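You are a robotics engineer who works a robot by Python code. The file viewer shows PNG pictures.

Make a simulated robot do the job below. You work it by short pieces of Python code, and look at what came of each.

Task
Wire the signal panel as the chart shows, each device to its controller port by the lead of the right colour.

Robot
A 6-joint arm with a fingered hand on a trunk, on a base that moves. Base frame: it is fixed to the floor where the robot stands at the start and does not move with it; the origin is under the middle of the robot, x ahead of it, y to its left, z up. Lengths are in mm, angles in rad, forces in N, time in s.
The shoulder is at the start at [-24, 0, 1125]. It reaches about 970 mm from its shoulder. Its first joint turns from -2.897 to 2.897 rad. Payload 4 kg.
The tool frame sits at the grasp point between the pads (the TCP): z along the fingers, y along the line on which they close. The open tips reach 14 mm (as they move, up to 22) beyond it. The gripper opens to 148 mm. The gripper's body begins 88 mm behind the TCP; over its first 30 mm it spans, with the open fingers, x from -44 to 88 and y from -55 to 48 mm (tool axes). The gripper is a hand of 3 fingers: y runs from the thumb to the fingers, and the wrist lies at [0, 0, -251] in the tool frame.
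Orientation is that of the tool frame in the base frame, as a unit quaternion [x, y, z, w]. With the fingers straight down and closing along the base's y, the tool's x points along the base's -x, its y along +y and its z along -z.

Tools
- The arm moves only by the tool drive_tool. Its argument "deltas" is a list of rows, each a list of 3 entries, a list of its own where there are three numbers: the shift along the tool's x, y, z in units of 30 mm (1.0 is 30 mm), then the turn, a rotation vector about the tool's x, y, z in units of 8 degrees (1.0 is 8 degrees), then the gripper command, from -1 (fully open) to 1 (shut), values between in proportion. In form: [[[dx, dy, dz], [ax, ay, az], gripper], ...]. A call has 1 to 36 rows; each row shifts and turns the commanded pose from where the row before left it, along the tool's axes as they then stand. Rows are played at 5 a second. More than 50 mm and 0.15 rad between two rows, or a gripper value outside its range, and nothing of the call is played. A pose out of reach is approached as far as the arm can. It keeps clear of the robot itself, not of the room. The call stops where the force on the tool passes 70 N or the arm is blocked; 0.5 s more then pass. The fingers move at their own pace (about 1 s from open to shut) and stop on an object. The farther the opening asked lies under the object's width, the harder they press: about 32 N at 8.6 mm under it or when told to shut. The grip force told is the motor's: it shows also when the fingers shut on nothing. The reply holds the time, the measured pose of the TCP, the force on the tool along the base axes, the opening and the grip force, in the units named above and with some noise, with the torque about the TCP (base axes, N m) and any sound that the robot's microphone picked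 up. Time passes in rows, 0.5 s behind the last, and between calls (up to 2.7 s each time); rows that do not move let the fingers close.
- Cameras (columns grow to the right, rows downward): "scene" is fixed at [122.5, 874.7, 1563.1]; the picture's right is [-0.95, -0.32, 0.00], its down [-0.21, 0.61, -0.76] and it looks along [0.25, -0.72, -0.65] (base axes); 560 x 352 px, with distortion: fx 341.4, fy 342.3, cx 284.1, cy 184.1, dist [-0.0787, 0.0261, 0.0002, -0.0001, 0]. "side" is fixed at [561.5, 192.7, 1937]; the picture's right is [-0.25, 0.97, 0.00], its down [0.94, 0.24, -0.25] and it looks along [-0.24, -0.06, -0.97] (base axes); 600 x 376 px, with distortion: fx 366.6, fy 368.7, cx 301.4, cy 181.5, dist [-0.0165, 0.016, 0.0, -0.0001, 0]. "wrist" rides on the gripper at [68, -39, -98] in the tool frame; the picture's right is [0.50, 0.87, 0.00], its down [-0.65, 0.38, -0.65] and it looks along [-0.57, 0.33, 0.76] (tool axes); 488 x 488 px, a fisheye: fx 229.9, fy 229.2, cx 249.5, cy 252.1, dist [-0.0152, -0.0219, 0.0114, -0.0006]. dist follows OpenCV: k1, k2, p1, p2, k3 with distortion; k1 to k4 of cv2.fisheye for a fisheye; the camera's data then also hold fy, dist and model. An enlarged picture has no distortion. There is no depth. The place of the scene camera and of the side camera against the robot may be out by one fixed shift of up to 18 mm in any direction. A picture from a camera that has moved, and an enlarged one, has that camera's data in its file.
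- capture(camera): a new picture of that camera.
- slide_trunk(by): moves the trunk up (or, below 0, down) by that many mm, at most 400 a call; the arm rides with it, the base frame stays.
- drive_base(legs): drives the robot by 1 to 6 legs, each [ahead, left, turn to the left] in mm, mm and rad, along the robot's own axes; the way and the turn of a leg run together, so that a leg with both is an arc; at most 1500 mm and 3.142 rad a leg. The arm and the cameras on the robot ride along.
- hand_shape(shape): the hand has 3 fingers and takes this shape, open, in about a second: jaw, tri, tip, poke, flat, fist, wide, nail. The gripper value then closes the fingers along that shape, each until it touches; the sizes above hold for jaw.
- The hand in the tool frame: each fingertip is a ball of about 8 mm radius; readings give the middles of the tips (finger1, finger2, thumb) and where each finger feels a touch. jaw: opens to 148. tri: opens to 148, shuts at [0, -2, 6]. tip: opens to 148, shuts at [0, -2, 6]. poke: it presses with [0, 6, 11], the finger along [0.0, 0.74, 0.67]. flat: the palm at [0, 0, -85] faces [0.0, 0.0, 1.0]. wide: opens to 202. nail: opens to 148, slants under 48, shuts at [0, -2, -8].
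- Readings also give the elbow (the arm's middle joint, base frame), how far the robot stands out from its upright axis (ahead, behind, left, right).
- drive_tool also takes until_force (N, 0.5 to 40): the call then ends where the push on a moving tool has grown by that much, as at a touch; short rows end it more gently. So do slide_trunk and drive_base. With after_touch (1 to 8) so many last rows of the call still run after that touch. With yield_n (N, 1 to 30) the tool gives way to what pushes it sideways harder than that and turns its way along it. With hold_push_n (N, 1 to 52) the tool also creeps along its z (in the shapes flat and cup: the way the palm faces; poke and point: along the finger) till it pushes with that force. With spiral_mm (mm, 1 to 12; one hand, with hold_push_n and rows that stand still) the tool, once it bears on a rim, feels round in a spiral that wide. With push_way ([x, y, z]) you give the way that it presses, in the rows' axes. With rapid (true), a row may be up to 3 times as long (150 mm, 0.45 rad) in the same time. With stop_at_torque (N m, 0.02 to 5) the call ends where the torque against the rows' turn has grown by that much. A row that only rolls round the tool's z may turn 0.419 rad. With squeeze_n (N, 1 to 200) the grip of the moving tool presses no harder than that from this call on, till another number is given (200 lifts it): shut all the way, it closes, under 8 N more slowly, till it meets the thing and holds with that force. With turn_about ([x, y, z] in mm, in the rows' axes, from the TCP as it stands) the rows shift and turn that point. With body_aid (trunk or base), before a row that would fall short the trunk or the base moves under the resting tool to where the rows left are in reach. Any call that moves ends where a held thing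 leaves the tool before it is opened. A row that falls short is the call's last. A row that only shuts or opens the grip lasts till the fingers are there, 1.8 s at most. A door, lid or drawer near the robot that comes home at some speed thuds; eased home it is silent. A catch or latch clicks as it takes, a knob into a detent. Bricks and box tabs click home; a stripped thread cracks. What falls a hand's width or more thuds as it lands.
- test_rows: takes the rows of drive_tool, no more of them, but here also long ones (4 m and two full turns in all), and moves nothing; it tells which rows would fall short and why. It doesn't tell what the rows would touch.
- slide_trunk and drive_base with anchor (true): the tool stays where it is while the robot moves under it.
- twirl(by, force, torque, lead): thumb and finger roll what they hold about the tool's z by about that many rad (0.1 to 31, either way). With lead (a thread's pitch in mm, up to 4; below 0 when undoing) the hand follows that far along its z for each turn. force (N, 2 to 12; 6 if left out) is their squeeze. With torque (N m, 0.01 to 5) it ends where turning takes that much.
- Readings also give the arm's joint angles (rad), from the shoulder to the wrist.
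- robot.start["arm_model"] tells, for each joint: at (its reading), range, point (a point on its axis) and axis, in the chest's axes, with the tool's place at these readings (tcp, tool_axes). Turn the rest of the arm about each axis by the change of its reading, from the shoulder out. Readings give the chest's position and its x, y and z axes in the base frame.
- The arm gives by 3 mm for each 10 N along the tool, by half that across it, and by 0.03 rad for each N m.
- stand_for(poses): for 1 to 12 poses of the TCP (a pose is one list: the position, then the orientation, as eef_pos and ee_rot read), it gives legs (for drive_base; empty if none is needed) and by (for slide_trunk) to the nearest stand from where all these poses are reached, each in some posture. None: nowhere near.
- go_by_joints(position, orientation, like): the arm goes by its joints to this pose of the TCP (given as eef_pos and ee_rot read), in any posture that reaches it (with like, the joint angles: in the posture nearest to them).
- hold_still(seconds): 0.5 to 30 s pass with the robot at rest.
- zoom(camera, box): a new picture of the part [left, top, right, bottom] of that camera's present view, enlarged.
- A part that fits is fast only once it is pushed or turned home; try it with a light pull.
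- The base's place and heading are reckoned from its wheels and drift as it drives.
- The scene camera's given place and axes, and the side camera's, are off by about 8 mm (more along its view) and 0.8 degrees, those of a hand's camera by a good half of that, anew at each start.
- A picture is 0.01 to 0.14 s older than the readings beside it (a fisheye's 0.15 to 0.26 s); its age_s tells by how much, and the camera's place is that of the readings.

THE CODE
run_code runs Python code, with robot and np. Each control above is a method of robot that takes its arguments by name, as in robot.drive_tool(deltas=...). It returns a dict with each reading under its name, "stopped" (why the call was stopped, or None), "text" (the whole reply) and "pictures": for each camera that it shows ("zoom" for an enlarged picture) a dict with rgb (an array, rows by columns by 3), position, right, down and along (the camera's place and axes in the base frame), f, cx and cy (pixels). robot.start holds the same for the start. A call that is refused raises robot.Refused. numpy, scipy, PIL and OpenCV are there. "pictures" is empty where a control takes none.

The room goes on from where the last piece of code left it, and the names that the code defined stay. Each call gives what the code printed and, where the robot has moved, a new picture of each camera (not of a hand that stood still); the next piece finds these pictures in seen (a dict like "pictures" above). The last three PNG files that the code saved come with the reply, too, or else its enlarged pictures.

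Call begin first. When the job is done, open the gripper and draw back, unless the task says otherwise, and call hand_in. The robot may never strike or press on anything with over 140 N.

Request:
begin()

```text
The code runs in /workdir/runs/start0.
clock: 0.0
eef_pos: [272.4, -213.7, 1194.2]
ee_rot: [0.0, 1.0, 0.0, -0.001]
wrist_force: [-0.3, -0.4, 0.0]
moment: [-0.02, -0.01, 0.03]
grip_width: 148.0
grasp_force: 0.1
shape: jaw
fingertips: [[71.5, 41.5, 5.7], [-70.8, 41.0, 5.6], [0.0, -81.8, 6.1]]
joint angles: [0.703, -0.148, 0.0, 1.885, 0.089, 1.304, -2.293]
elbow: [10.2, 10.5, 1497.9]
trunk travel left (down, up): [-275.0, 42.0]
robot x, y, heading: [1.8, -2.2, 0.002]
stands out: [355.0, 278.0, 339.0, 304.0]
chest position: [-54.2, 0.2, 1128.8]
chest axes: [[0.9912, 0.0, -0.1322], [0.0, 1.0, 0.0], [0.1322, 0.0, 0.9912]]
at 0 s; pictures: scene, wrist, side
```

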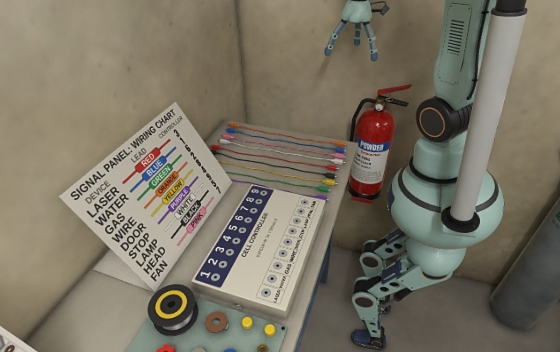

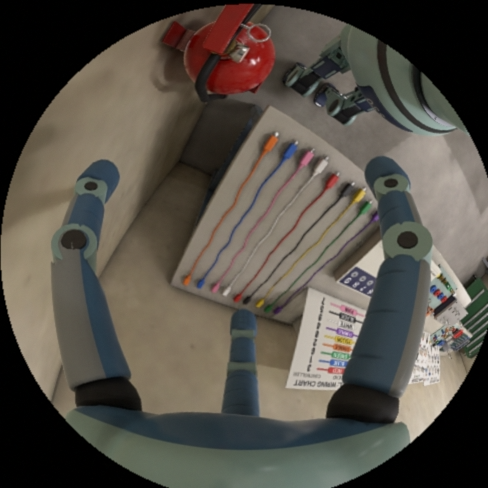

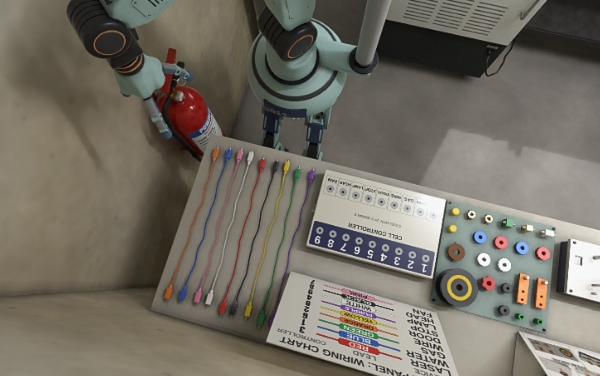

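```python
from PIL import Image
print(robot.start.keys())
print(robot.start["arm_model"])
for k,v in robot.start["pictures"].items():
    print(k,{a:b for a,b in v.items() if a!='rgb'})
r=robot.zoom(camera="scene",box=[50,95,240,295]); Image.fromarray(r["pictures"]["zoom"]["rgb"]).save("a.png"); print(r["pictures"]["zoom"]["rgb"].shape, r['text'])
r=robot.zoom(camera="side",box=[300,160,450,290]); Image.fromarray(r["pictures"]["zoom"]["rgb"]).save("b.png")
r=robot.zoom(camera="side",box=[145,135,335,340]); Image.fromarray(r["pictures"]["zoom"]["rgb"]).save("c.png")
```

```text
dict_keys(['stopped', 'text', 'clock', 'eef_pos', 'ee_rot', 'wrist_force', 'moment', 'grip_width', 'grasp_force', 'shape', 'fingertips', 'joint angles', 'elbow', 'trunk travel left (down, up)', 'robot x, y, heading', 'stands out', 'chest position', 'chest axes', 'pictures', 'arm_model'])
{'at': [0.7025, -0.148, 0.0, 1.88496, 0.08901, 1.30359, -2.29266], 'range': [[-2.86234, 2.86234], [-1.46608, 2.05949], [0.0, 0.0], [0.03491, 2.56563], [-2.86234, 2.86234], [-2.00713, 2.00713], [-3.00197, 3.00197]], 'point': [[30.0, 0.0, -167.5], [30.0, 0.0, 0.0], [17.4, 10.7, 111.1], [16.6, 11.4, 375.9], [104.6, -63.2, 395.1], [281.5, -212.9, 356.2], [290.8, -212.9, 286.8]], 'axis': [[0.0, 0.0, -1.0], [0.6462, 0.7632, 0.0], [0.0, 0.0, 0.0], [0.6462, 0.7632, 0.0], [0.7527, -0.6373, -0.1655], [0.6548, 0.7507, 0.0877], [0.1328, -0.0001, -0.9911]], 'slides': [False, False, False, False, False, False, False], 'tcp': [314.8, -213.0, 107.7], 'tool_axes': [[-0.9911, -0.0001, -0.1328], [-0.0001, 1.0, -0.0001], [0.1328, -0.0001, -0.9911]]}
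scene {'position': array([ 122.5,  874.7, 1563.1]), 'right': array([-0.946 , -0.3241,  0.    ]), 'down': array([-0.2093,  0.6108, -0.7636]), 'along': array([ 0.2475, -0.7224, -0.6457]), 'f': 341.4, 'cx': 284.1, 'cy': 184.1, 'fy': 342.3, 'dist': array([-0.0787,  0.0261,  0.0002, -0.0001,  0.    ]), 'model': 'radial', 'age_s': 0.124}
wrist {'position': array([ 202.6, -252.5, 1292.1]), 'right': array([-4.999e-01,  8.661e-01, -3.000e-04]), 'down': array([0.6546, 0.3781, 0.6546]), 'along': array([ 0.567,  0.327, -0.756]), 'f': 229.9, 'cx': 249.5, 'cy': 252.1, 'fy': 229.2, 'dist': array([-0.0152, -0.0219,  0.0114, -0.0006]), 'model': 'fisheye', 'age_s': 0.228}
side {'position': array([ 561.5,  192.7, 1937. ]), 'right': array([-0.2498,  0.9683,  0.    ]), 'down': array([ 0.9381,  0.2421, -0.2477]), 'along': array([-0.2399, -0.0619, -0.9688]), 'f': 366.6, 'cx': 301.4, 'cy': 181.5, 'fy': 368.7, 'dist': array([-0.0165,  0.016 ,  0.    , -0.0001,  0.    ]), 'model': 'radial', 'age_s': 0.078}
(350, 560, 3) 1.69 times; it has an f, cx and cy of its own
at 0 s; pictures: a.png, b.png, c.png
```

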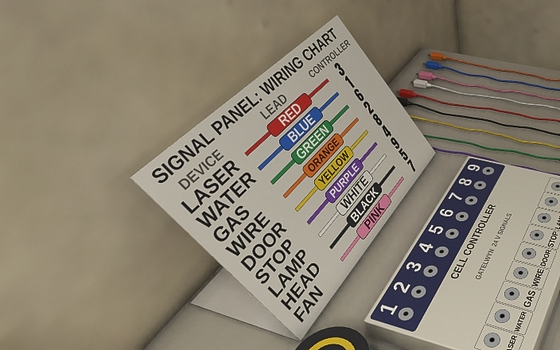

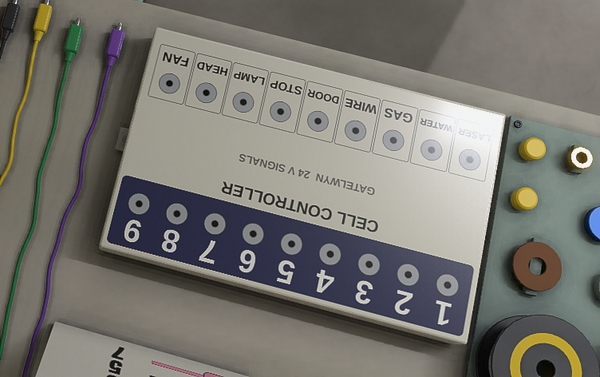

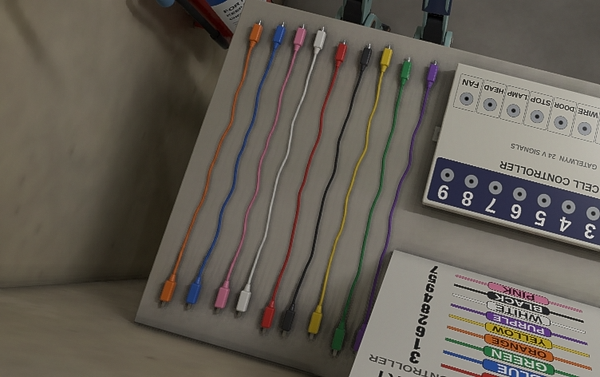

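```python
def z(cam,box,name):
    r=robot.zoom(camera=cam,box=box); p=r["pictures"]["zoom"]; Image.fromarray(p["rgb"]).save(name); return p
p=z("side",[265,265,465,376],"a.png"); Image.fromarray(p["rgb"][::-1,::-1]).save("a.png")
z("side",[205,140,325,190],"b.png")
z("scene",[290,130,360,200],"c.png")
```

```text
at 0 s; pictures: a.png, b.png, c.png
```

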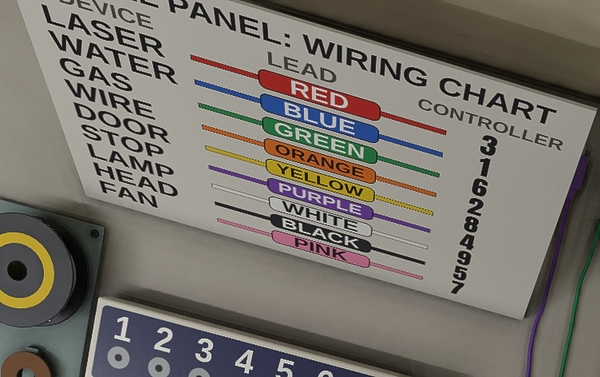

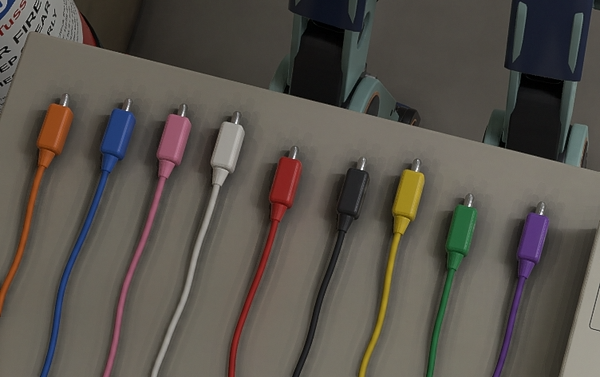

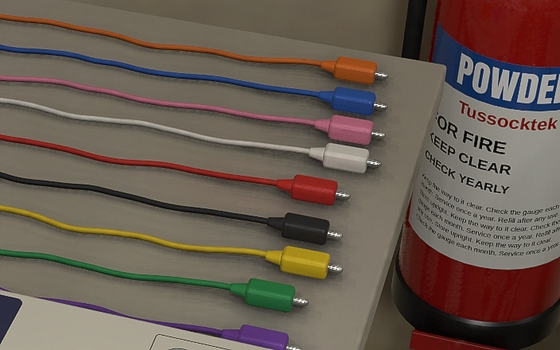

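```python
import cv2
from scipy.spatial.transform import Rotation as Rot
np.set_printoptions(precision=2,suppress=True,linewidth=160)
def ray(p,u,v):
    fx=p['f']; fy=p.get('fy',fx)
    pt=np.array([[[u,v]]],float)
    K=np.array([[fx,0,p['cx']],[0,fy,p['cy']],[0,0,1.]])
    m=p.get('model')
    if m=='fisheye':
        xd=(u-p['cx'])/fx; yd=(v-p['cy'])/fy; td=np.hypot(xd,yd); k=p['dist']; t=td
        for _ in range(30):
            t=td/(1+k[0]*t**2+k[1]*t**4+k[2]*t**6+k[3]*t**8)
        d=np.array([np.sin(t)*xd/max(td,1e-9),np.sin(t)*yd/max(td,1e-9),np.cos(t)])
    elif m=='radial':
        q=cv2.undistortPoints(pt,K,np.array(p['dist'],float))[0,0]; d=np.array([q[0],q[1],1])
    else:
        d=np.array([(u-p['cx'])/fx,(v-p['cy'])/fy,1])
    w=d[0]*np.array(p['right'])+d[1]*np.array(p['down'])+d[2]*np.array(p['along'])
    return np.array(p['position'],float),w/np.linalg.norm(w)
def proj(p,X):
    d=np.array(X,float)-np.array(p['position']); c=np.array([d@p['right'],d@p['down'],d@p['along']])
    fx=p['f']; fy=p.get('fy',fx); m=p.get('model')
    if m=='fisheye':
        r=np.hypot(c[0],c[1]); t=np.arctan2(r,c[2]); k=p['dist']; td=t*(1+k[0]*t**2+k[1]*t**4+k[2]*t**6+k[3]*t**8)
        x,y=td*c[0]/r,td*c[1]/r
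    else:
        x,y=c[0]/c[2],c[1]/c[2]
        if m=='radial':
            k=p['dist']; r2=x*x+y*y; s=1+k[0]*r2+k[1]*r2*r2
            x,y=x*s+2*k[2]*x*y+k[3]*(r2+2*x*x),y*s+k[2]*(r2+2*y*y)+2*k[3]*x*y
    return np.array([fx*x+p['cx'],fy*y+p['cy']])
def tri(rays):
    A=np.zeros((3,3));b=np.zeros(3)
    for o,d in rays:
        M=np.eye(3)-np.outer(d,d);A+=M;b+=M@o
    X=np.linalg.solve(A,b)
    return X,[float(np.linalg.norm(np.cross(X-o,d))) for o,d in rays]
def onz(p,u,v,zz):
    o,d=ray(p,u,v); return o+d*(zz-o[2])/d[2]
pa=z("scene",[180,170,340,320],"a.png")
pb=z("side",[300,160,450,290],"b.png")
pc=z("wrist",[160,100,400,330],"c.png")
for p in (pa,pb,pc): print({a:b for a,b in p.items() if a!='rgb'},p['rgb'].shape)
```

```text
{'position': array([ 122.5,  874.7, 1563.1]), 'right': array([-0.95, -0.32,  0.  ]), 'down': array([-0.21,  0.61, -0.76]), 'along': array([ 0.25, -0.72, -0.65]), 'f': 785.3, 'cx': 336.6, 'cy': 32.4, 'age_s': 0.124} (350, 560, 3)
{'position': array([ 561.5,  192.7, 1937. ]), 'right': array([-0.25,  0.97,  0.  ]), 'down': array([ 0.94,  0.24, -0.25]), 'along': array([-0.24, -0.06, -0.97]), 'f': 1064.4, 'cx': 85.5, 'cy': 62.2, 'age_s': 0.078} (377, 600, 3)
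{'position': array([ 202.6, -252.5, 1292.1]), 'right': array([-0.5 ,  0.87, -0.  ]), 'down': array([0.65, 0.38, 0.65]), 'along': array([ 0.57,  0.33, -0.76]), 'f': 326.6, 'cx': 163.7, 'cy': 338.3, 'age_s': 0.228} (488, 488, 3)
at 0 s; pictures: a.png, b.png, c.png
```

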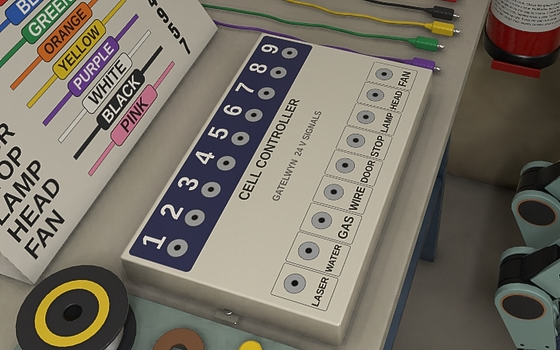

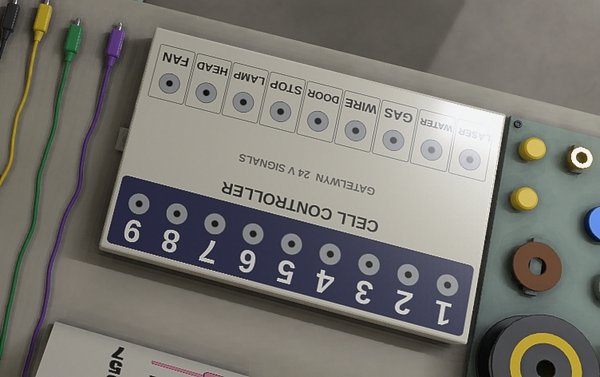

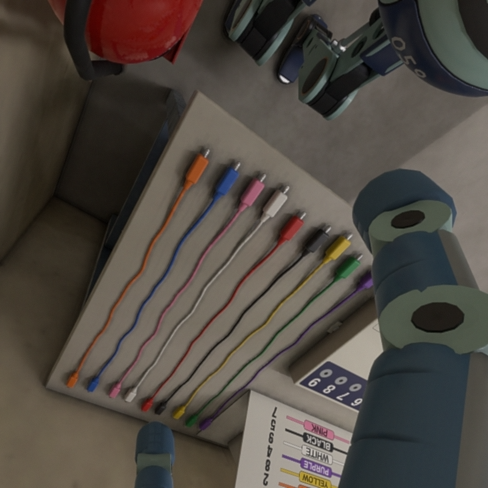

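```python
A={'FAN':((384,74),(169.5,83)),'LASER':((294.5,283),(469.5,159)),'DOOR':((345,165),(318,121)),'9':((289,52.5),(138.5,204)),'1':((177,247),(447.5,285)),'5':((240,138.5),(291.5,244)),
'cornerFAN':((433,70),(156,28)),'c9':((265,31),(99,249)),'c1':((121,258),(468,343))}
for k,(a,b) in A.items(): print(k,*tri([ray(pa,*a),ray(pb,*b)]))
S=robot.start['pictures']
# plugs
print(tri([ray(pa,425,44),ray(pb,73,42),ray(pc,349,266)]))
print(tri([ray(pa,425,44),ray(pb,73,42)]))
print(tri([ray(pa,441,29),ray(pb,41,19),ray(pc,339,245)]))
print(tri([ray(S['scene'],339,142.5),ray(S['side'],216.5,154),ray(pc,197,168)]))
print(tri([ray(S['scene'],232,124),ray(S['side'],168.5,292),ray(pc,73,379)]))
```

```text
FAN [299.58 209.13 913.94] [9.002497301063217, 9.002497301063157]
LASER [300.04 507.41 913.5 ] [10.000931083716502, 10.000931083716463]
DOOR [299.98 358.23 913.77] [9.664719063264267, 9.664719063264323]
9 [423.15 207.38 911.9 ] [9.0650314079587, 9.06503140795855]
1 [423.58 506.45 911.17] [10.580783437955377, 10.580783437955462]
5 [423.15 357.12 910.66] [9.748624915319366, 9.74862491531929]
cornerFAN [246.46 182.87 912.83] [9.958741469415818, 9.958741469415772]
c9 [471.06 179.41 911.  ] [12.47572321201385, 12.475723212013712]
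c1 [470.67 533.85 908.68] [11.273504016352527, 11.27350401635248]
(array([271.15,  97.05, 870.52]), [9.60968493187455, 12.44253499371279, 5.58537413531624])
(array([273.48, 103.48, 881.56]), [9.587858543157699, 9.58785854315767])
(array([256.53,  58.78, 870.5 ]), [8.385748319522804, 11.324023084674437, 5.827830425726621])
(array([ 272.7 , -161.9 ,  876.99]), [9.987535363993109, 15.664782573678112, 8.7518078666484])
(array([ 695.63, -164.15,  874.67]), [6.852256177452012, 9.126456190859418, 6.242923563731208])
at 0 s; pictures: none, as the robot has not moved
```

```python
Z3=[0,0,0]
for sh in ['jaw','tri','tip','nail']:
    r=robot.hand_shape(shape=sh)
    print(sh)
    for g in [0.0,0.4,0.6,0.7,0.8,0.9,1.0]:
        r=robot.drive_tool(deltas=[[Z3,Z3,g]]*3)
        print(g,r['grip_width'],r['fingertips'],r['grasp_force'])
        if g==0.8: Image.fromarray(r['pictures']['wrist']['rgb']).save(f"{sh}.png") if 'wrist' in r['pictures'] else None
print(r['text'])
r=robot.drive_tool(deltas=[[Z3,Z3,0.75]]*3)
```

```text
jaw
0.0 73.5 [[38.0, 22.1, 5.9], [-38.1, 21.7, 6.6], [-0.2, -44.1, 6.4]] 0.0
0.4 43.9 [[25.7, 15.3, 6.1], [-25.6, 14.8, 5.9], [0.3, -30.5, 6.3]] 0.0
0.6 29.0 [[18.7, 11.4, 5.9], [-18.8, 10.0, 6.1], [0.1, -21.6, 6.5]] 0.0
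0.7 22.1 [[15.0, 8.8, 5.1], [-15.7, 8.9, 4.8], [0.0, -17.4, 5.2]] 0.0
0.8 15.7 [[12.5, 8.9, 5.8], [-12.4, 8.2, 6.1], [0.5, -15.1, 4.2]] 0.1
0.9 7.7 [[8.9, 5.2, 5.2], [-9.0, 5.2, 4.7], [0.0, -10.6, 5.7]] 0.2
1.0 0.0 [[4.7, 4.7, 4.7], [-4.0, 3.7, 4.9], [-0.4, -5.1, 5.1]] 32.2
tri
0.0 73.8 [[38.3, 22.1, 5.5], [-39.1, 22.0, 5.5], [-0.4, -45.4, 6.0]] 0.1
0.4 44.1 [[25.6, 14.8, 6.2], [-25.9, 14.9, 5.4], [0.8, -30.0, 5.7]] 0.0
0.6 29.5 [[20.3, 10.8, 6.0], [-20.7, 11.4, 6.0], [0.6, -23.1, 5.4]] 0.1
0.7 22.4 [[16.2, 9.2, 5.3], [-15.8, 9.4, 5.9], [-0.2, -19.2, 6.1]] 0.0
0.8 13.3 [[12.5, 6.7, 5.5], [-12.8, 7.1, 6.2], [0.0, -15.2, 6.3]] 0.1
0.9 5.5 [[9.2, 5.2, 6.5], [-8.7, 4.8, 6.1], [-0.1, -10.6, 5.5]] 0.2
1.0 0.0 [[4.8, 3.3, 4.8], [-5.4, 3.0, 5.0], [-0.3, -5.5, 5.2]] 32.0
tip
0.0 73.3 [[38.5, 21.0, 6.7], [-37.8, 22.5, 5.8], [-0.1, -44.4, 6.3]] 0.2
0.4 43.4 [[25.6, 15.0, 6.1], [-26.3, 14.9, 5.9], [-0.4, -30.0, 6.0]] 0.1
0.6 30.5 [[18.3, 10.3, 4.8], [-19.1, 10.9, 5.4], [0.0, -21.4, 6.2]] 0.1
0.7 19.8 [[16.0, 9.3, 6.6], [-15.5, 9.2, 7.1], [0.5, -19.1, 6.1]] 0.1
0.8 14.0 [[13.9, 8.3, 5.8], [-11.8, 7.3, 6.2], [0.2, -15.0, 5.6]] 0.0
0.9 7.2 [[9.4, 5.0, 5.6], [-8.6, 4.6, 4.8], [-0.1, -10.9, 5.2]] 0.0
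1.0 0.1 [[5.2, 2.6, 6.6], [-4.9, 3.0, 5.8], [-0.1, -5.2, 5.4]] 32.2
nail
0.0 73.2 [[38.2, 22.3, 5.1], [-37.8, 21.8, 6.0], [0.3, -45.1, 5.9]] 0.1
0.4 42.8 [[25.9, 15.2, -8.5], [-26.1, 15.2, -8.4], [-0.2, -30.1, -8.0]] 0.1
0.6 29.4 [[19.1, 10.7, -8.1], [-18.6, 10.4, -8.9], [0.4, -22.5, -8.0]] 0.1
0.7 21.8 [[15.1, 9.2, -8.2], [-16.8, 8.8, -8.1], [-0.3, -18.4, -8.4]] 0.0
0.8 15.2 [[12.8, 6.8, -9.2], [-13.0, 8.7, -9.3], [0.6, -14.6, -8.0]] 0.2
0.9 7.9 [[10.4, 6.2, -8.0], [-9.2, 6.1, -8.3], [-0.1, -12.1, -8.3]] 0.1
1.0 0.0 [[6.6, 3.5, -8.7], [-5.4, 4.1, -8.1], [0.1, -5.1, -8.8]] 31.6
clock: 44.1
eef_pos: [272.4, -213.7, 1194.2]
ee_rot: [0.0, 1.0, 0.0, -0.001]
wrist_force: [0.3, -0.3, 0.1]
mean force: [0.19, -0.25, -0.12]
moment: [0.0, 0.01, -0.02]
grip_width: 0.0
grasp_force: 31.6
shape: nail
fingertips: [[6.6, 3.5, -8.7], [-5.4, 4.1, -8.1], [0.1, -5.1, -8.8]]
joint angles: [0.703, -0.148, 0.0, 1.885, 0.089, 1.304, -2.293]
elbow: [10.2, 10.5, 1497.9]
joints allow a turn about the tool's z of: [5.236, -0.698]
trunk travel left (down, up): [-275.0, 42.0]
robot x, y, heading: [1.8, -2.2, 0.002]
stands out: [329.0, 278.0, 339.0, 275.0]
chest position: [-54.2, 0.2, 1128.8]
chest axes: [[0.9912, 0.0, -0.1322], [0.0, 1.0, 0.0], [0.1322, 0.0, 0.9912]]
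at 46 s; pictures: scene, wrist, side
```

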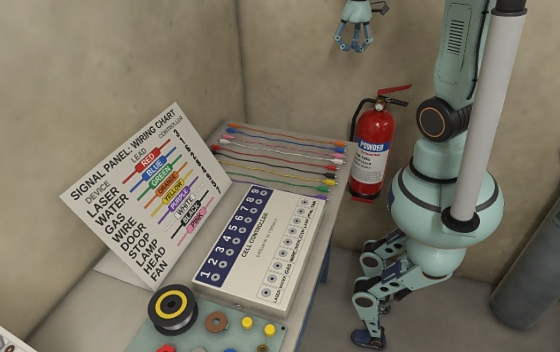

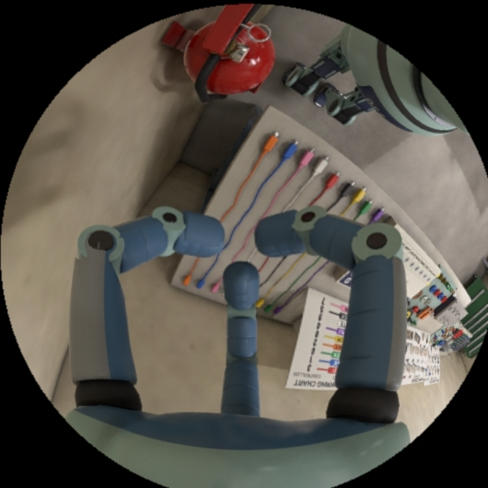

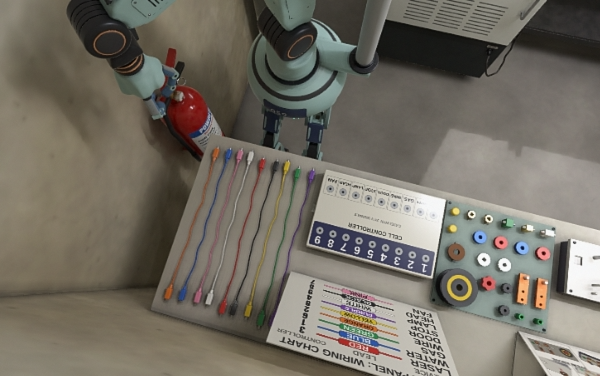

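```python
ims=[]
for sh in ['jaw','tip','nail','wide']:
    r=robot.hand_shape(shape=sh)
    r=robot.drive_tool(deltas=[[Z3,Z3,0.8 if sh!='wide' else 0.85]]*4)
    print(sh,r['grip_width'],r['fingertips'])
    a=robot.zoom(camera='scene',box=[315,0,395,60])['pictures']['zoom']['rgb']
    b=robot.zoom(camera='wrist',box=[140,150,350,360])['pictures']['zoom']['rgb']
    ims.append((a,b))
Image.fromarray(np.vstack([np.hstack([ims[0][0],ims[1][0]]),np.hstack([ims[2][0],ims[3][0]])])).save('a.png')
Image.fromarray(np.vstack([np.hstack([ims[0][1],ims[1][1]]),np.hstack([ims[2][1],ims[3][1]])])).save('b.png')
```

```text
jaw 13.6 [[10.7, 5.5, 4.3], [-10.5, 5.9, 4.9], [-0.4, -13.5, 5.3]]
tip 14.6 [[12.5, 8.4, 6.4], [-13.4, 7.8, 5.2], [0.4, -15.1, 6.0]]
nail 14.4 [[13.1, 7.1, -8.2], [-13.3, 7.2, -7.9], [-0.6, -16.5, -8.3]]
wide 14.2 [[12.9, 7.3, 6.5], [-13.4, 6.5, 5.6], [0.6, -16.6, 5.8]]
at 63 s; pictures: scene, wrist, side, a.png, b.png
```

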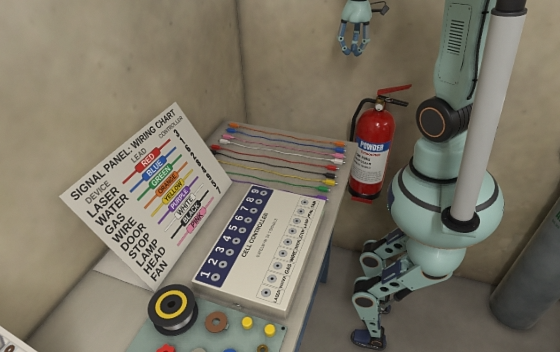

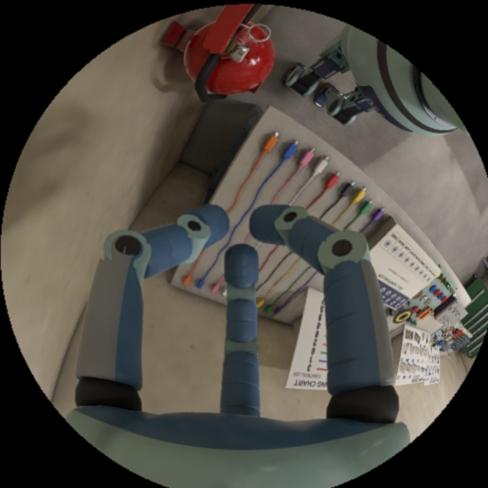

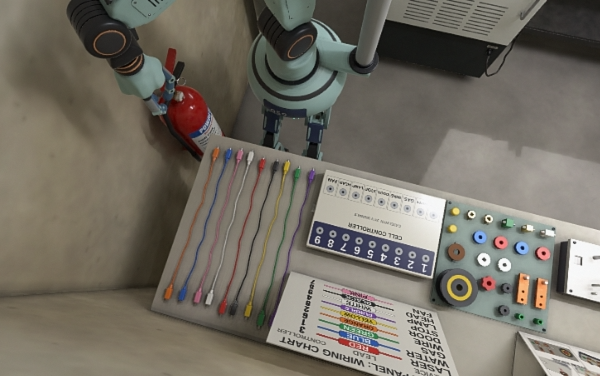

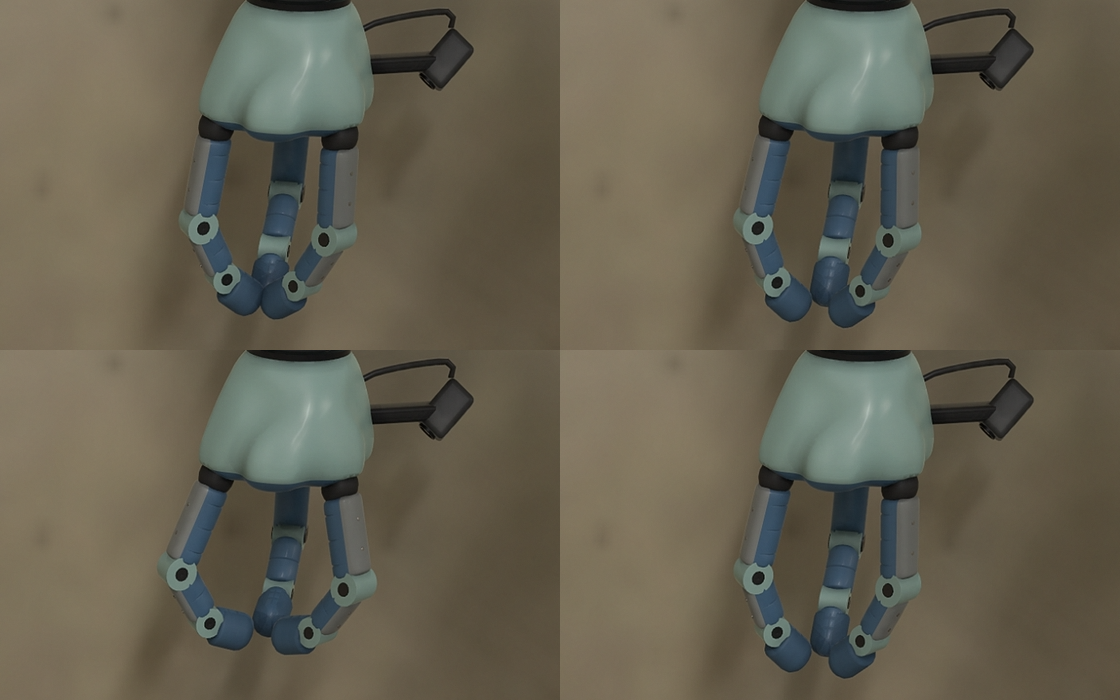

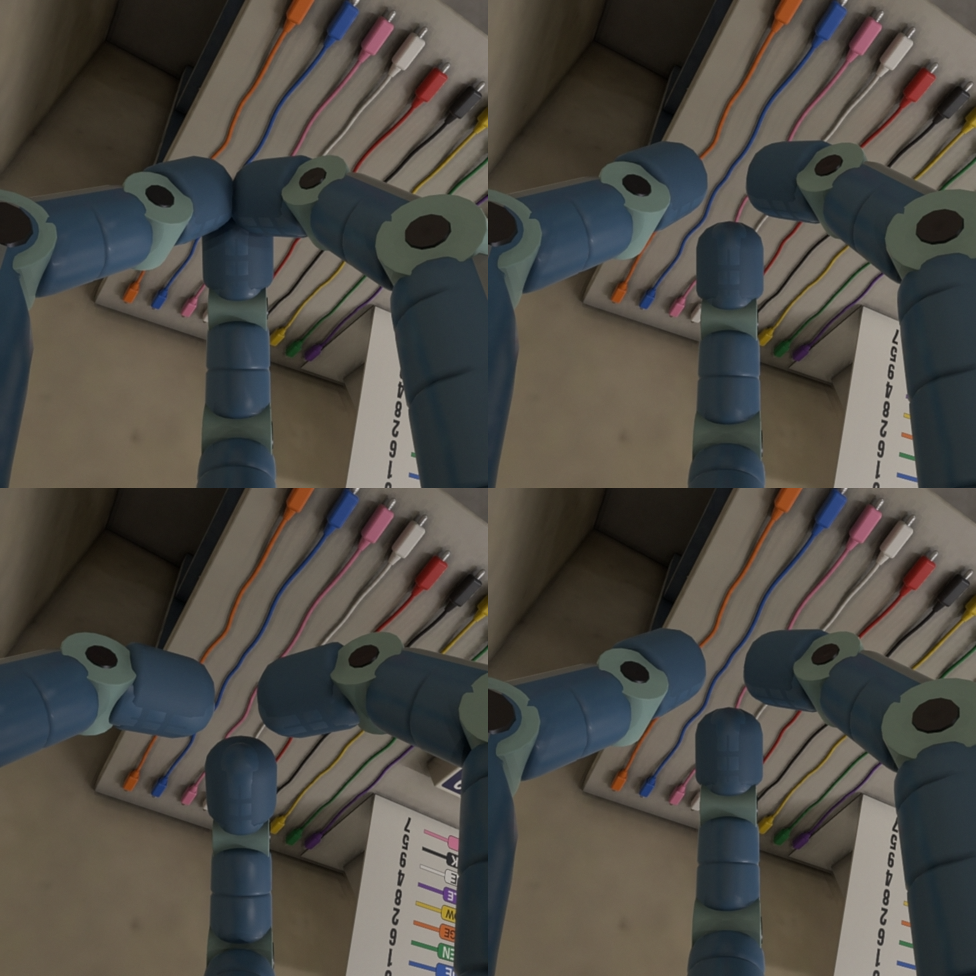

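```python
lib = r'''
import numpy as np, cv2, pickle
from PIL import Image, ImageDraw
from scipy.spatial.transform import Rotation as Rot
from scipy.optimize import least_squares
'''
exec(lib)
AM=robot.start['arm_model']
AT=np.array(AM['at']); AP=np.array(AM['point']); AX=np.array(AM['axis']); RNG=np.array(AM['range'])
TCP0=np.array(AM['tcp']); RT0=np.array(AM['tool_axes']).T
IDX=[0,1,3,4,5,6]
def fk(q,chest=None,pts=False):
    R=np.eye(3); t=np.zeros(3); P=[]
    for i in IDX:
        P.append(R@AP[i]+t)
        Ri=Rot.from_rotvec(AX[i]/np.linalg.norm(AX[i])*(q[i]-AT[i])).as_matrix()
        t=t+R@(AP[i]-Ri@AP[i]); R=R@Ri
    cp,cR=chest if chest is not None else CH
    p=cp+cR@(R@TCP0+t); Rt=cR@R@RT0
    if pts: return p,Rt,[cp+cR@x for x in P]
    return p,Rt
CH=(np.array(robot.start['chest position']),np.array(robot.start['chest axes']).T)
print(fk(AT,pts=True))
def ik(p,R,q0,chest=None):
    def f(x):
        q=np.zeros(7); q[IDX]=x; a,b=fk(q,chest)
        return np.r_[(a-p)/200,Rot.from_matrix(b@R.T).as_rotvec()]
    x0=np.clip(np.array(q0)[IDX],RNG[IDX,0]+1e-3,RNG[IDX,1]-1e-3)
    s=least_squares(f,x0,bounds=(RNG[IDX,0],RNG[IDX,1]))
    q=np.zeros(7); q[IDX]=s.x
    return q,np.linalg.norm(s.fun)
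sc,sd=S['scene'],S['side']
print('mast base',tri([ray(sc,460,217),ray(sd,363,60)]))
print('chart top right',tri([ray(sc,176,102),ray(sd,266,342)]))
print('chart bottom right',tri([ray(sc,232,182),ray(sd,290,272)]))
print('chart bottom left',tri([ray(sc,153,291),ray(sd,436,313)]))
print('table front right',tri([ray(sc,358,143),ray(sd,211,135)]))
print('table back right',tri([ray(sc,221,121),ray(sd,151,310)]))
# finger joints from wrist picture (wide, opening 14)
w=seen['wrist']; r=robot.hold_still(seconds=0.5)
pt=np.array(r['eef_pos']); Rt=Rot.from_quat(r['ee_rot']).as_matrix()
def inplane(p,u,v,az,off):
    o,d=ray(p,u,v); o=Rt.T@(o-pt); d=Rt.T@d
    e=np.array([np.cos(az),np.sin(az),0]); n=np.array([-e[1],e[0],0]); n*=np.sign(n@o)
    X=o+d*(off-n@o)/(n@d); return X@e,X[2]
for nm,uv in [('f1 dip',(290,216.5)),('f1 pip',(342,247.5))]: print(nm,inplane(w,*uv,np.radians(30),8))
for nm,uv in [('th dip',(194,225.5)),('th pip',(128,244.5))]: print(nm,inplane(w,*uv,np.radians(-90),8))
```

```text
(array([ 272.07, -212.8 , 1193.94]), array([[-1., -0.,  0.],
       [-0.,  1., -0.],
       [-0., -0., -1.]]), [array([-46.61,   0.2 , 958.81]), array([ -24.46,    0.2 , 1124.83]), array([  11.95,   11.6 , 1499.2 ]), array([ 101.71,  -63.  , 1506.6 ]), array([ 271.91, -212.7 , 1444.65]), array([ 271.96, -212.7 , 1374.63])])
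mast base (array([-85.12, 213.67, 984.47]), [9.512591386508928, 9.512591386508829])
chart top right (array([ 700.56,  150.61, 1126.71]), [8.010929572040919, 8.01092957204097])
chart bottom right (array([551.93, 154.42, 876.08]), [9.189030805201186, 9.189030805201265])
chart bottom left (array([557.63, 568.99, 875.71]), [9.820244390521314, 9.820244390521296])
table front right (array([ 214.92, -186.92,  878.16]), [11.626704671544145, 11.626704671544424])
table back right (array([ 754.14, -185.77,  873.66]), [0.2754448631741206, 0.275444863174178])
f1 dip (np.float64(28.78396916983535), np.float64(-3.8458516399698226))
f1 pip (np.float64(45.089795656155154), np.float64(-37.07892708851333))
th dip (np.float64(31.992599536060947), np.float64(-13.861703786773674))
th pip (np.float64(53.32732387328519), np.float64(-40.31360740245658))
at 64 s; pictures: scene, wrist, side
```

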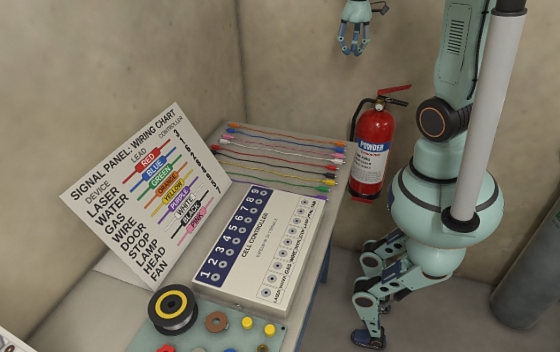

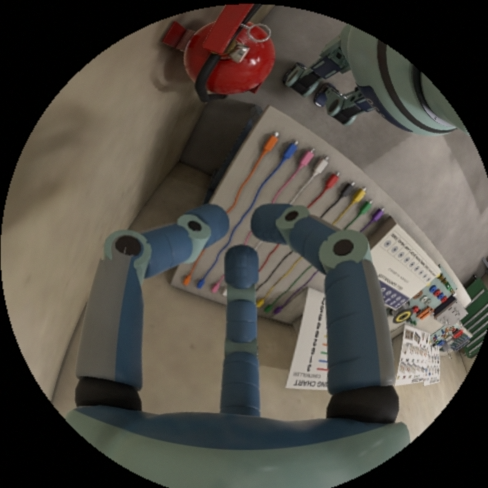

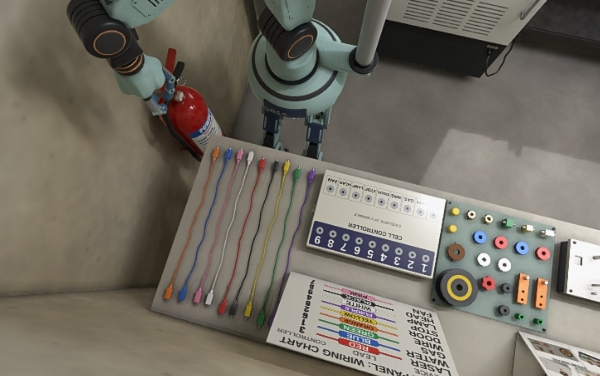

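```python
ST={}
def upd(r):
    global CH
    ST['r']=r; ST['p']=np.array(r['eef_pos'],float); ST['R']=Rot.from_quat(r['ee_rot']).as_matrix(); ST['q']=np.array(r['joint angles'])
    CH=(np.array(r['chest position']),np.array(r['chest axes']).T)
    if r.get('pictures'): ST['pics']=r['pictures']
    return r
upd(r); ST['g']=-1
def G(w): return float(np.clip(1-2*w/148,-1,1))
def rows_for(way,g,step=30,astep=0.12,p0=None,R0=None):
    p=ST['p'].copy() if p0 is None else np.array(p0,float); R=ST['R'].copy() if R0 is None else R0; rows=[]
    for (pt,Rt) in way:
        pt=np.array(pt,float); Rt=R if Rt is None else Rt
        rv=Rot.from_matrix(R.T@Rt).as_rotvec()
        n=max(1,int(np.ceil(max(np.linalg.norm(pt-p)/step,np.linalg.norm(rv)/astep))))
        d=(pt-p)/n; dR=Rot.from_rotvec(rv/n).as_matrix()
        for i in range(n):
            rows.append([(R.T@d/30).tolist(),(rv/n/np.radians(8)).tolist(),g]); R=R@dR
        p=pt
    return rows
def brief(r):
    print('  p',r['eef_pos'],'F',r.get('mean force',r['wrist_force']),'w',r['grip_width'],'gf',r['grasp_force'],'q',np.round(r['joint angles'],2), 'STOP:'+str(r['stopped']) if r['stopped'] else '', {k:v for k,v in r.items() if 'sound' in k or 'heard' in k})
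def go(way,g=None,step=30,astep=0.12,quiet=False,test=True,**kw):
    if g is None: g=ST['g']
    ST['g']=g
    rows=rows_for(way,g,step,astep)
    for i in range(0,len(rows),36):
        r=upd(robot.drive_tool(deltas=rows[i:i+36],**kw))
        if r['stopped']: break
    if not quiet or r['stopped']: brief(r)
    return r
def Rz(a): return Rot.from_euler('z',a,degrees=True).as_matrix()
def Rx(a): return Rot.from_euler('x',a,degrees=True).as_matrix()
def Ry(a): return Rot.from_euler('y',a,degrees=True).as_matrix()
RD=np.diag([-1.,1,-1])
def simq(way,q0=None,p0=None,R0=None,verbose=True):
    q=ST['q'].copy() if q0 is None else q0; p=ST['p'] if p0 is None else p0; R=ST['R'] if R0 is None else R0; worst=0; out=[]
    for pt,Rt in way:
        pt=np.array(pt,float); Rt=R if Rt is None else Rt
        rv=Rot.from_matrix(R.T@Rt).as_rotvec(); n=max(1,int(np.ceil(max(np.linalg.norm(pt-p)/40,np.linalg.norm(rv)/0.15))))
        for i in range(1,n+1):
            q,e=ik(p+(pt-p)*i/n,R@Rot.from_rotvec(rv*i/n).as_matrix(),q); worst=max(worst,e); out.append(q)
        if verbose: print('  sim',pt,q[IDX],round(worst,3))
        p,R=pt,Rt
    return np.array(out),worst
upd(robot.hand_shape(shape='tip'))
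way=[([300,0,1150],RD),([330,300,1080],RD)]
simq(way)
print(robot.test_rows(deltas=rows_for(way,-1))['text'])
r=go(way,-1)
print(r['text'])
```

```text
sim [ 300.    0. 1150.] [ 0.   -0.26  2.1   0.    1.17 -1.57] 0.0
  sim [ 330.  300. 1080.] [-0.75  0.2   1.8  -0.1   1.05 -0.78] 0.0
every row is in reach
fingertips at the last pose, as now bent (base frame): [[260.0, 341.0, 1074.0], [401.0, 341.0, 1074.0], [330.0, 219.0, 1073.0]]
  p [331.0, 301.4, 1079.5] F [1.0, 0.4, 0.3] w 147.9 gf 0.0 q [-0.75  0.2   0.    1.8  -0.11  1.05 -0.77]  {}
clock: 69.0
eef_pos: [331.0, 301.4, 1079.5]
ee_rot: [-0.001, 1.0, -0.002, 0.0]
wrist_force: [1.0, 0.4, 0.3]
moment: [-0.02, 0.0, -0.01]
grip_width: 147.9
grasp_force: 0.0
shape: tip
fingertips: [[70.9, 41.3, 6.3], [-71.1, 41.2, 5.4], [0.1, -81.8, 6.1]]
joint angles: [-0.75, 0.202, 0.0, 1.799, -0.106, 1.047, -0.771]
elbow: [104.2, 75.0, 1470.1]
joints allow a turn about the tool's z of: [3.665, -2.094]
trunk travel left (down, up): [-275.0, 42.0]
robot x, y, heading: [1.8, -2.2, 0.002]
stands out: [413.0, 278.0, 359.0, 260.0]
chest position: [-54.2, 0.3, 1128.8]
chest axes: [[0.9912, 0.0, -0.1322], [0.0, 1.0, 0.0], [0.1322, 0.0, 0.9912]]
at 69 s; pictures: scene, wrist, side
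```

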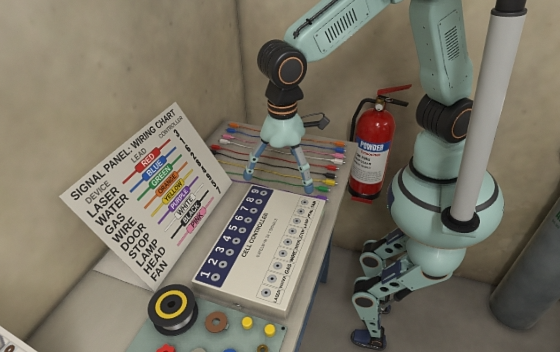

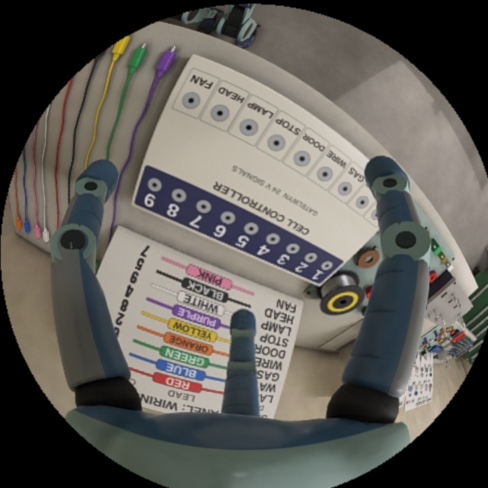

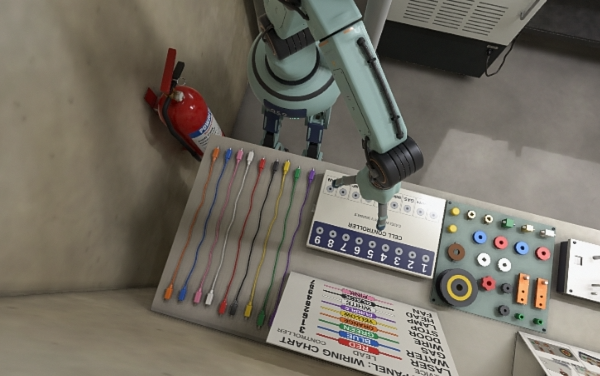

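```python
CAL=[]
def snap():
    r=upd(robot.hold_still(seconds=0.5))
    w=robot.capture(camera='wrist')['pictures']['wrist']
    zz=robot.zoom(camera='wrist',box=[130,100,370,340])['pictures']['zoom']
    CAL.append(dict(p=ST['p'].copy(),R=ST['R'].copy(),w=w,z=zz,tips=r['fingertips']))
snap()
poses=[([350,350,1010],RD),([360,350,1020],Rz(60)@RD),([360,380,1030],Rz(-50)@RD),([340,300,1020],Rz(-30)@Ry(20)@RD),([330,330,1030],Ry(-25)@RD),([360,260,1020],Rz(100)@RD),([360,440,1010],Rz(30)@Rx(-20)@RD)]
qs,e=simq(poses)
for ps in poses:
    r=go([ps]); snap()
Image.fromarray(np.vstack([np.hstack([c['z']['rgb'] for c in CAL[:4]]),np.hstack([c['z']['rgb'] for c in CAL[4:8]])])).resize((1464,732)).save('a.png')
```

```text
sim [ 350.  350. 1010.] [-0.78  0.4   1.71 -0.12  0.94 -0.73] 0.0
  sim [ 360.  350. 1020.] [-0.77  0.4   1.67 -0.11  0.97 -1.79] 0.0
  sim [ 360.  380. 1030.] [-0.81  0.45  1.57 -0.11  1.03  0.17] 0.0
  sim [ 340.  300. 1020.] [-0.55  0.38  1.73  0.27  1.1  -0.64] 0.0
  sim [ 330.  330. 1030.] [-0.96  0.21  2.07 -0.78  0.68 -0.03] 0.0
  sim [ 360.  260. 1020.] [-0.62  0.26  1.88 -0.1   0.89 -2.63] 0.0
  sim [ 360.  440. 1010.] [-1.01  0.71  1.25 -0.43  1.31 -0.92] 0.0
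  p [349.2, 350.6, 1010.2] F [-0.4, 0.6, 0.2] w 147.9 gf 0.0 q [-0.78  0.4   0.    1.71 -0.12  0.94 -0.72]  {}
  p [361.6, 351.6, 1021.0] F [1.0, 0.0, -0.3] w 147.9 gf 0.1 q [-0.77  0.4   0.    1.67 -0.11  0.97 -1.8 ]  {}
  p [361.2, 379.2, 1029.4] F [0.3, 0.1, 0.9] w 147.9 gf 0.1 q [-0.81  0.45  0.    1.58 -0.12  1.03  0.17]  {}
  p [338.3, 300.2, 1018.8] F [-0.7, -1.0, 0.5] w 147.9 gf 0.2 q [-0.55  0.38  0.    1.74  0.28  1.09 -0.64]  {}
  p [330.0, 328.9, 1029.9] F [0.3, -0.4, -0.7] w 147.9 gf 0.1 q [-0.96  0.2   0.    2.08 -0.78  0.67 -0.04]  {}
  p [360.2, 258.9, 1022.2] F [0.1, 0.0, -0.4] w 147.9 gf 0.0 q [-0.62  0.26  0.    1.88 -0.1   0.9  -2.64]  {}
  p [359.1, 439.4, 1009.1] F [0.2, -0.6, 1.0] w 147.9 gf 0.0 q [-1.01  0.71  0.    1.24 -0.44  1.32 -0.92]  {}
at 89 s; pictures: scene, wrist, side, a.png
```

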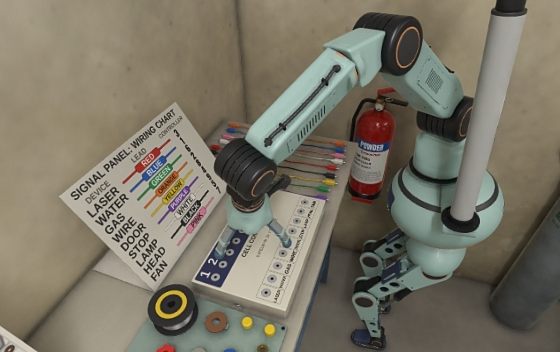

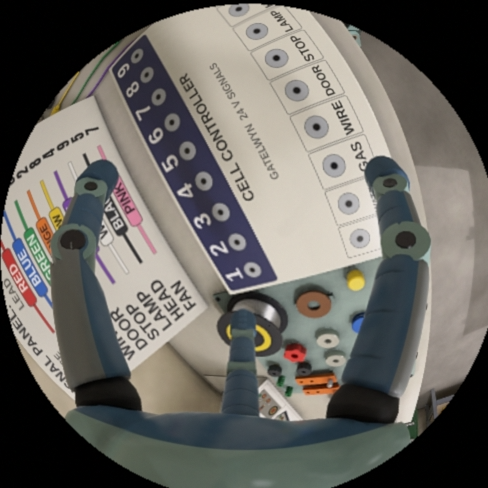

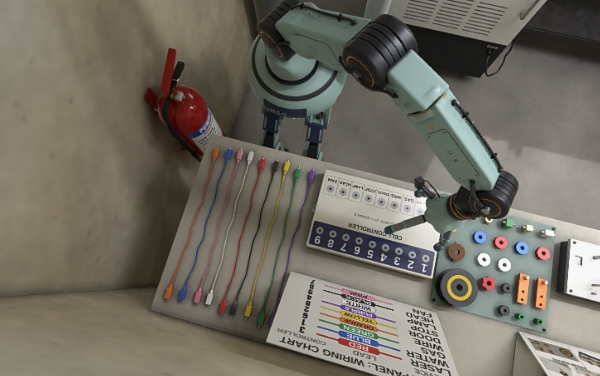

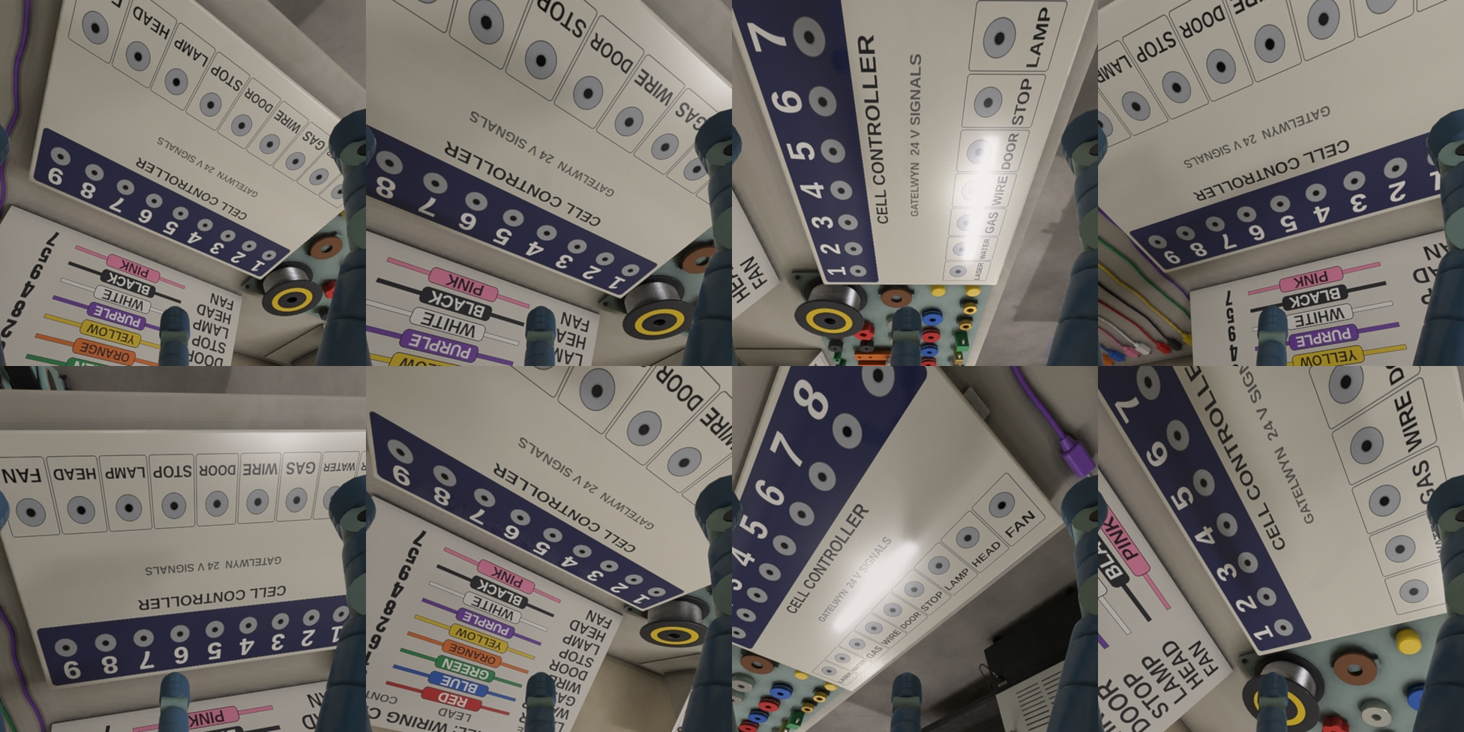

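```python
def projN(p,X):
    d=np.asarray(X,float)-np.array(p['position']); cx_=d@p['right']; cy_=d@p['down']; cz=d@p['along']
    fx=p['f']; fy=p.get('fy',fx); m=p.get('model')
    if m=='fisheye':
        r=np.hypot(cx_,cy_)+1e-12; t=np.arctan2(r,cz); k=p['dist']; td=t*(1+k[0]*t**2+k[1]*t**4+k[2]*t**6+k[3]*t**8)
        x,y=td*cx_/r,td*cy_/r
    else:
        cz=np.maximum(cz,1e-3); x,y=cx_/cz,cy_/cz
        if m=='radial':
            k=p['dist']; r2=x*x+y*y; s=1+k[0]*r2+k[1]*r2*r2
            x,y=x*s+2*k[2]*x*y+k[3]*(r2+2*x*x),y*s+k[2]*(r2+2*y*y)+2*k[3]*x*y
    return np.stack([fx*x+p['cx'],fy*y+p['cy']],-1)
def rect(p,x0,x1,y0,y1,zz,res=0.25):
    # top view: rows go toward -x (x1 at top), columns toward -y (y1 at left)
    xs=x1-np.arange(int((x1-x0)/res))*res; ys=y1-np.arange(int((y1-y0)/res))*res
    X=np.stack([xs[:,None]+0*ys[None],0*xs[:,None]+ys[None],np.full((len(xs),len(ys)),zz)],-1)
    uv=projN(p,X).astype(np.float32)
    return cv2.remap(p['rgb'],uv[...,0],uv[...,1],cv2.INTER_LINEAR)
ims=[rect(c['z'],250,480,170,550,905,0.8) for c in CAL]
Image.fromarray(np.vstack([np.hstack(ims[:3]),np.hstack(ims[3:6]),np.hstack(ims[6:]+[ims[0]*0])])).save('a.png')
```

```text
at 89 s; pictures: a.png
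```

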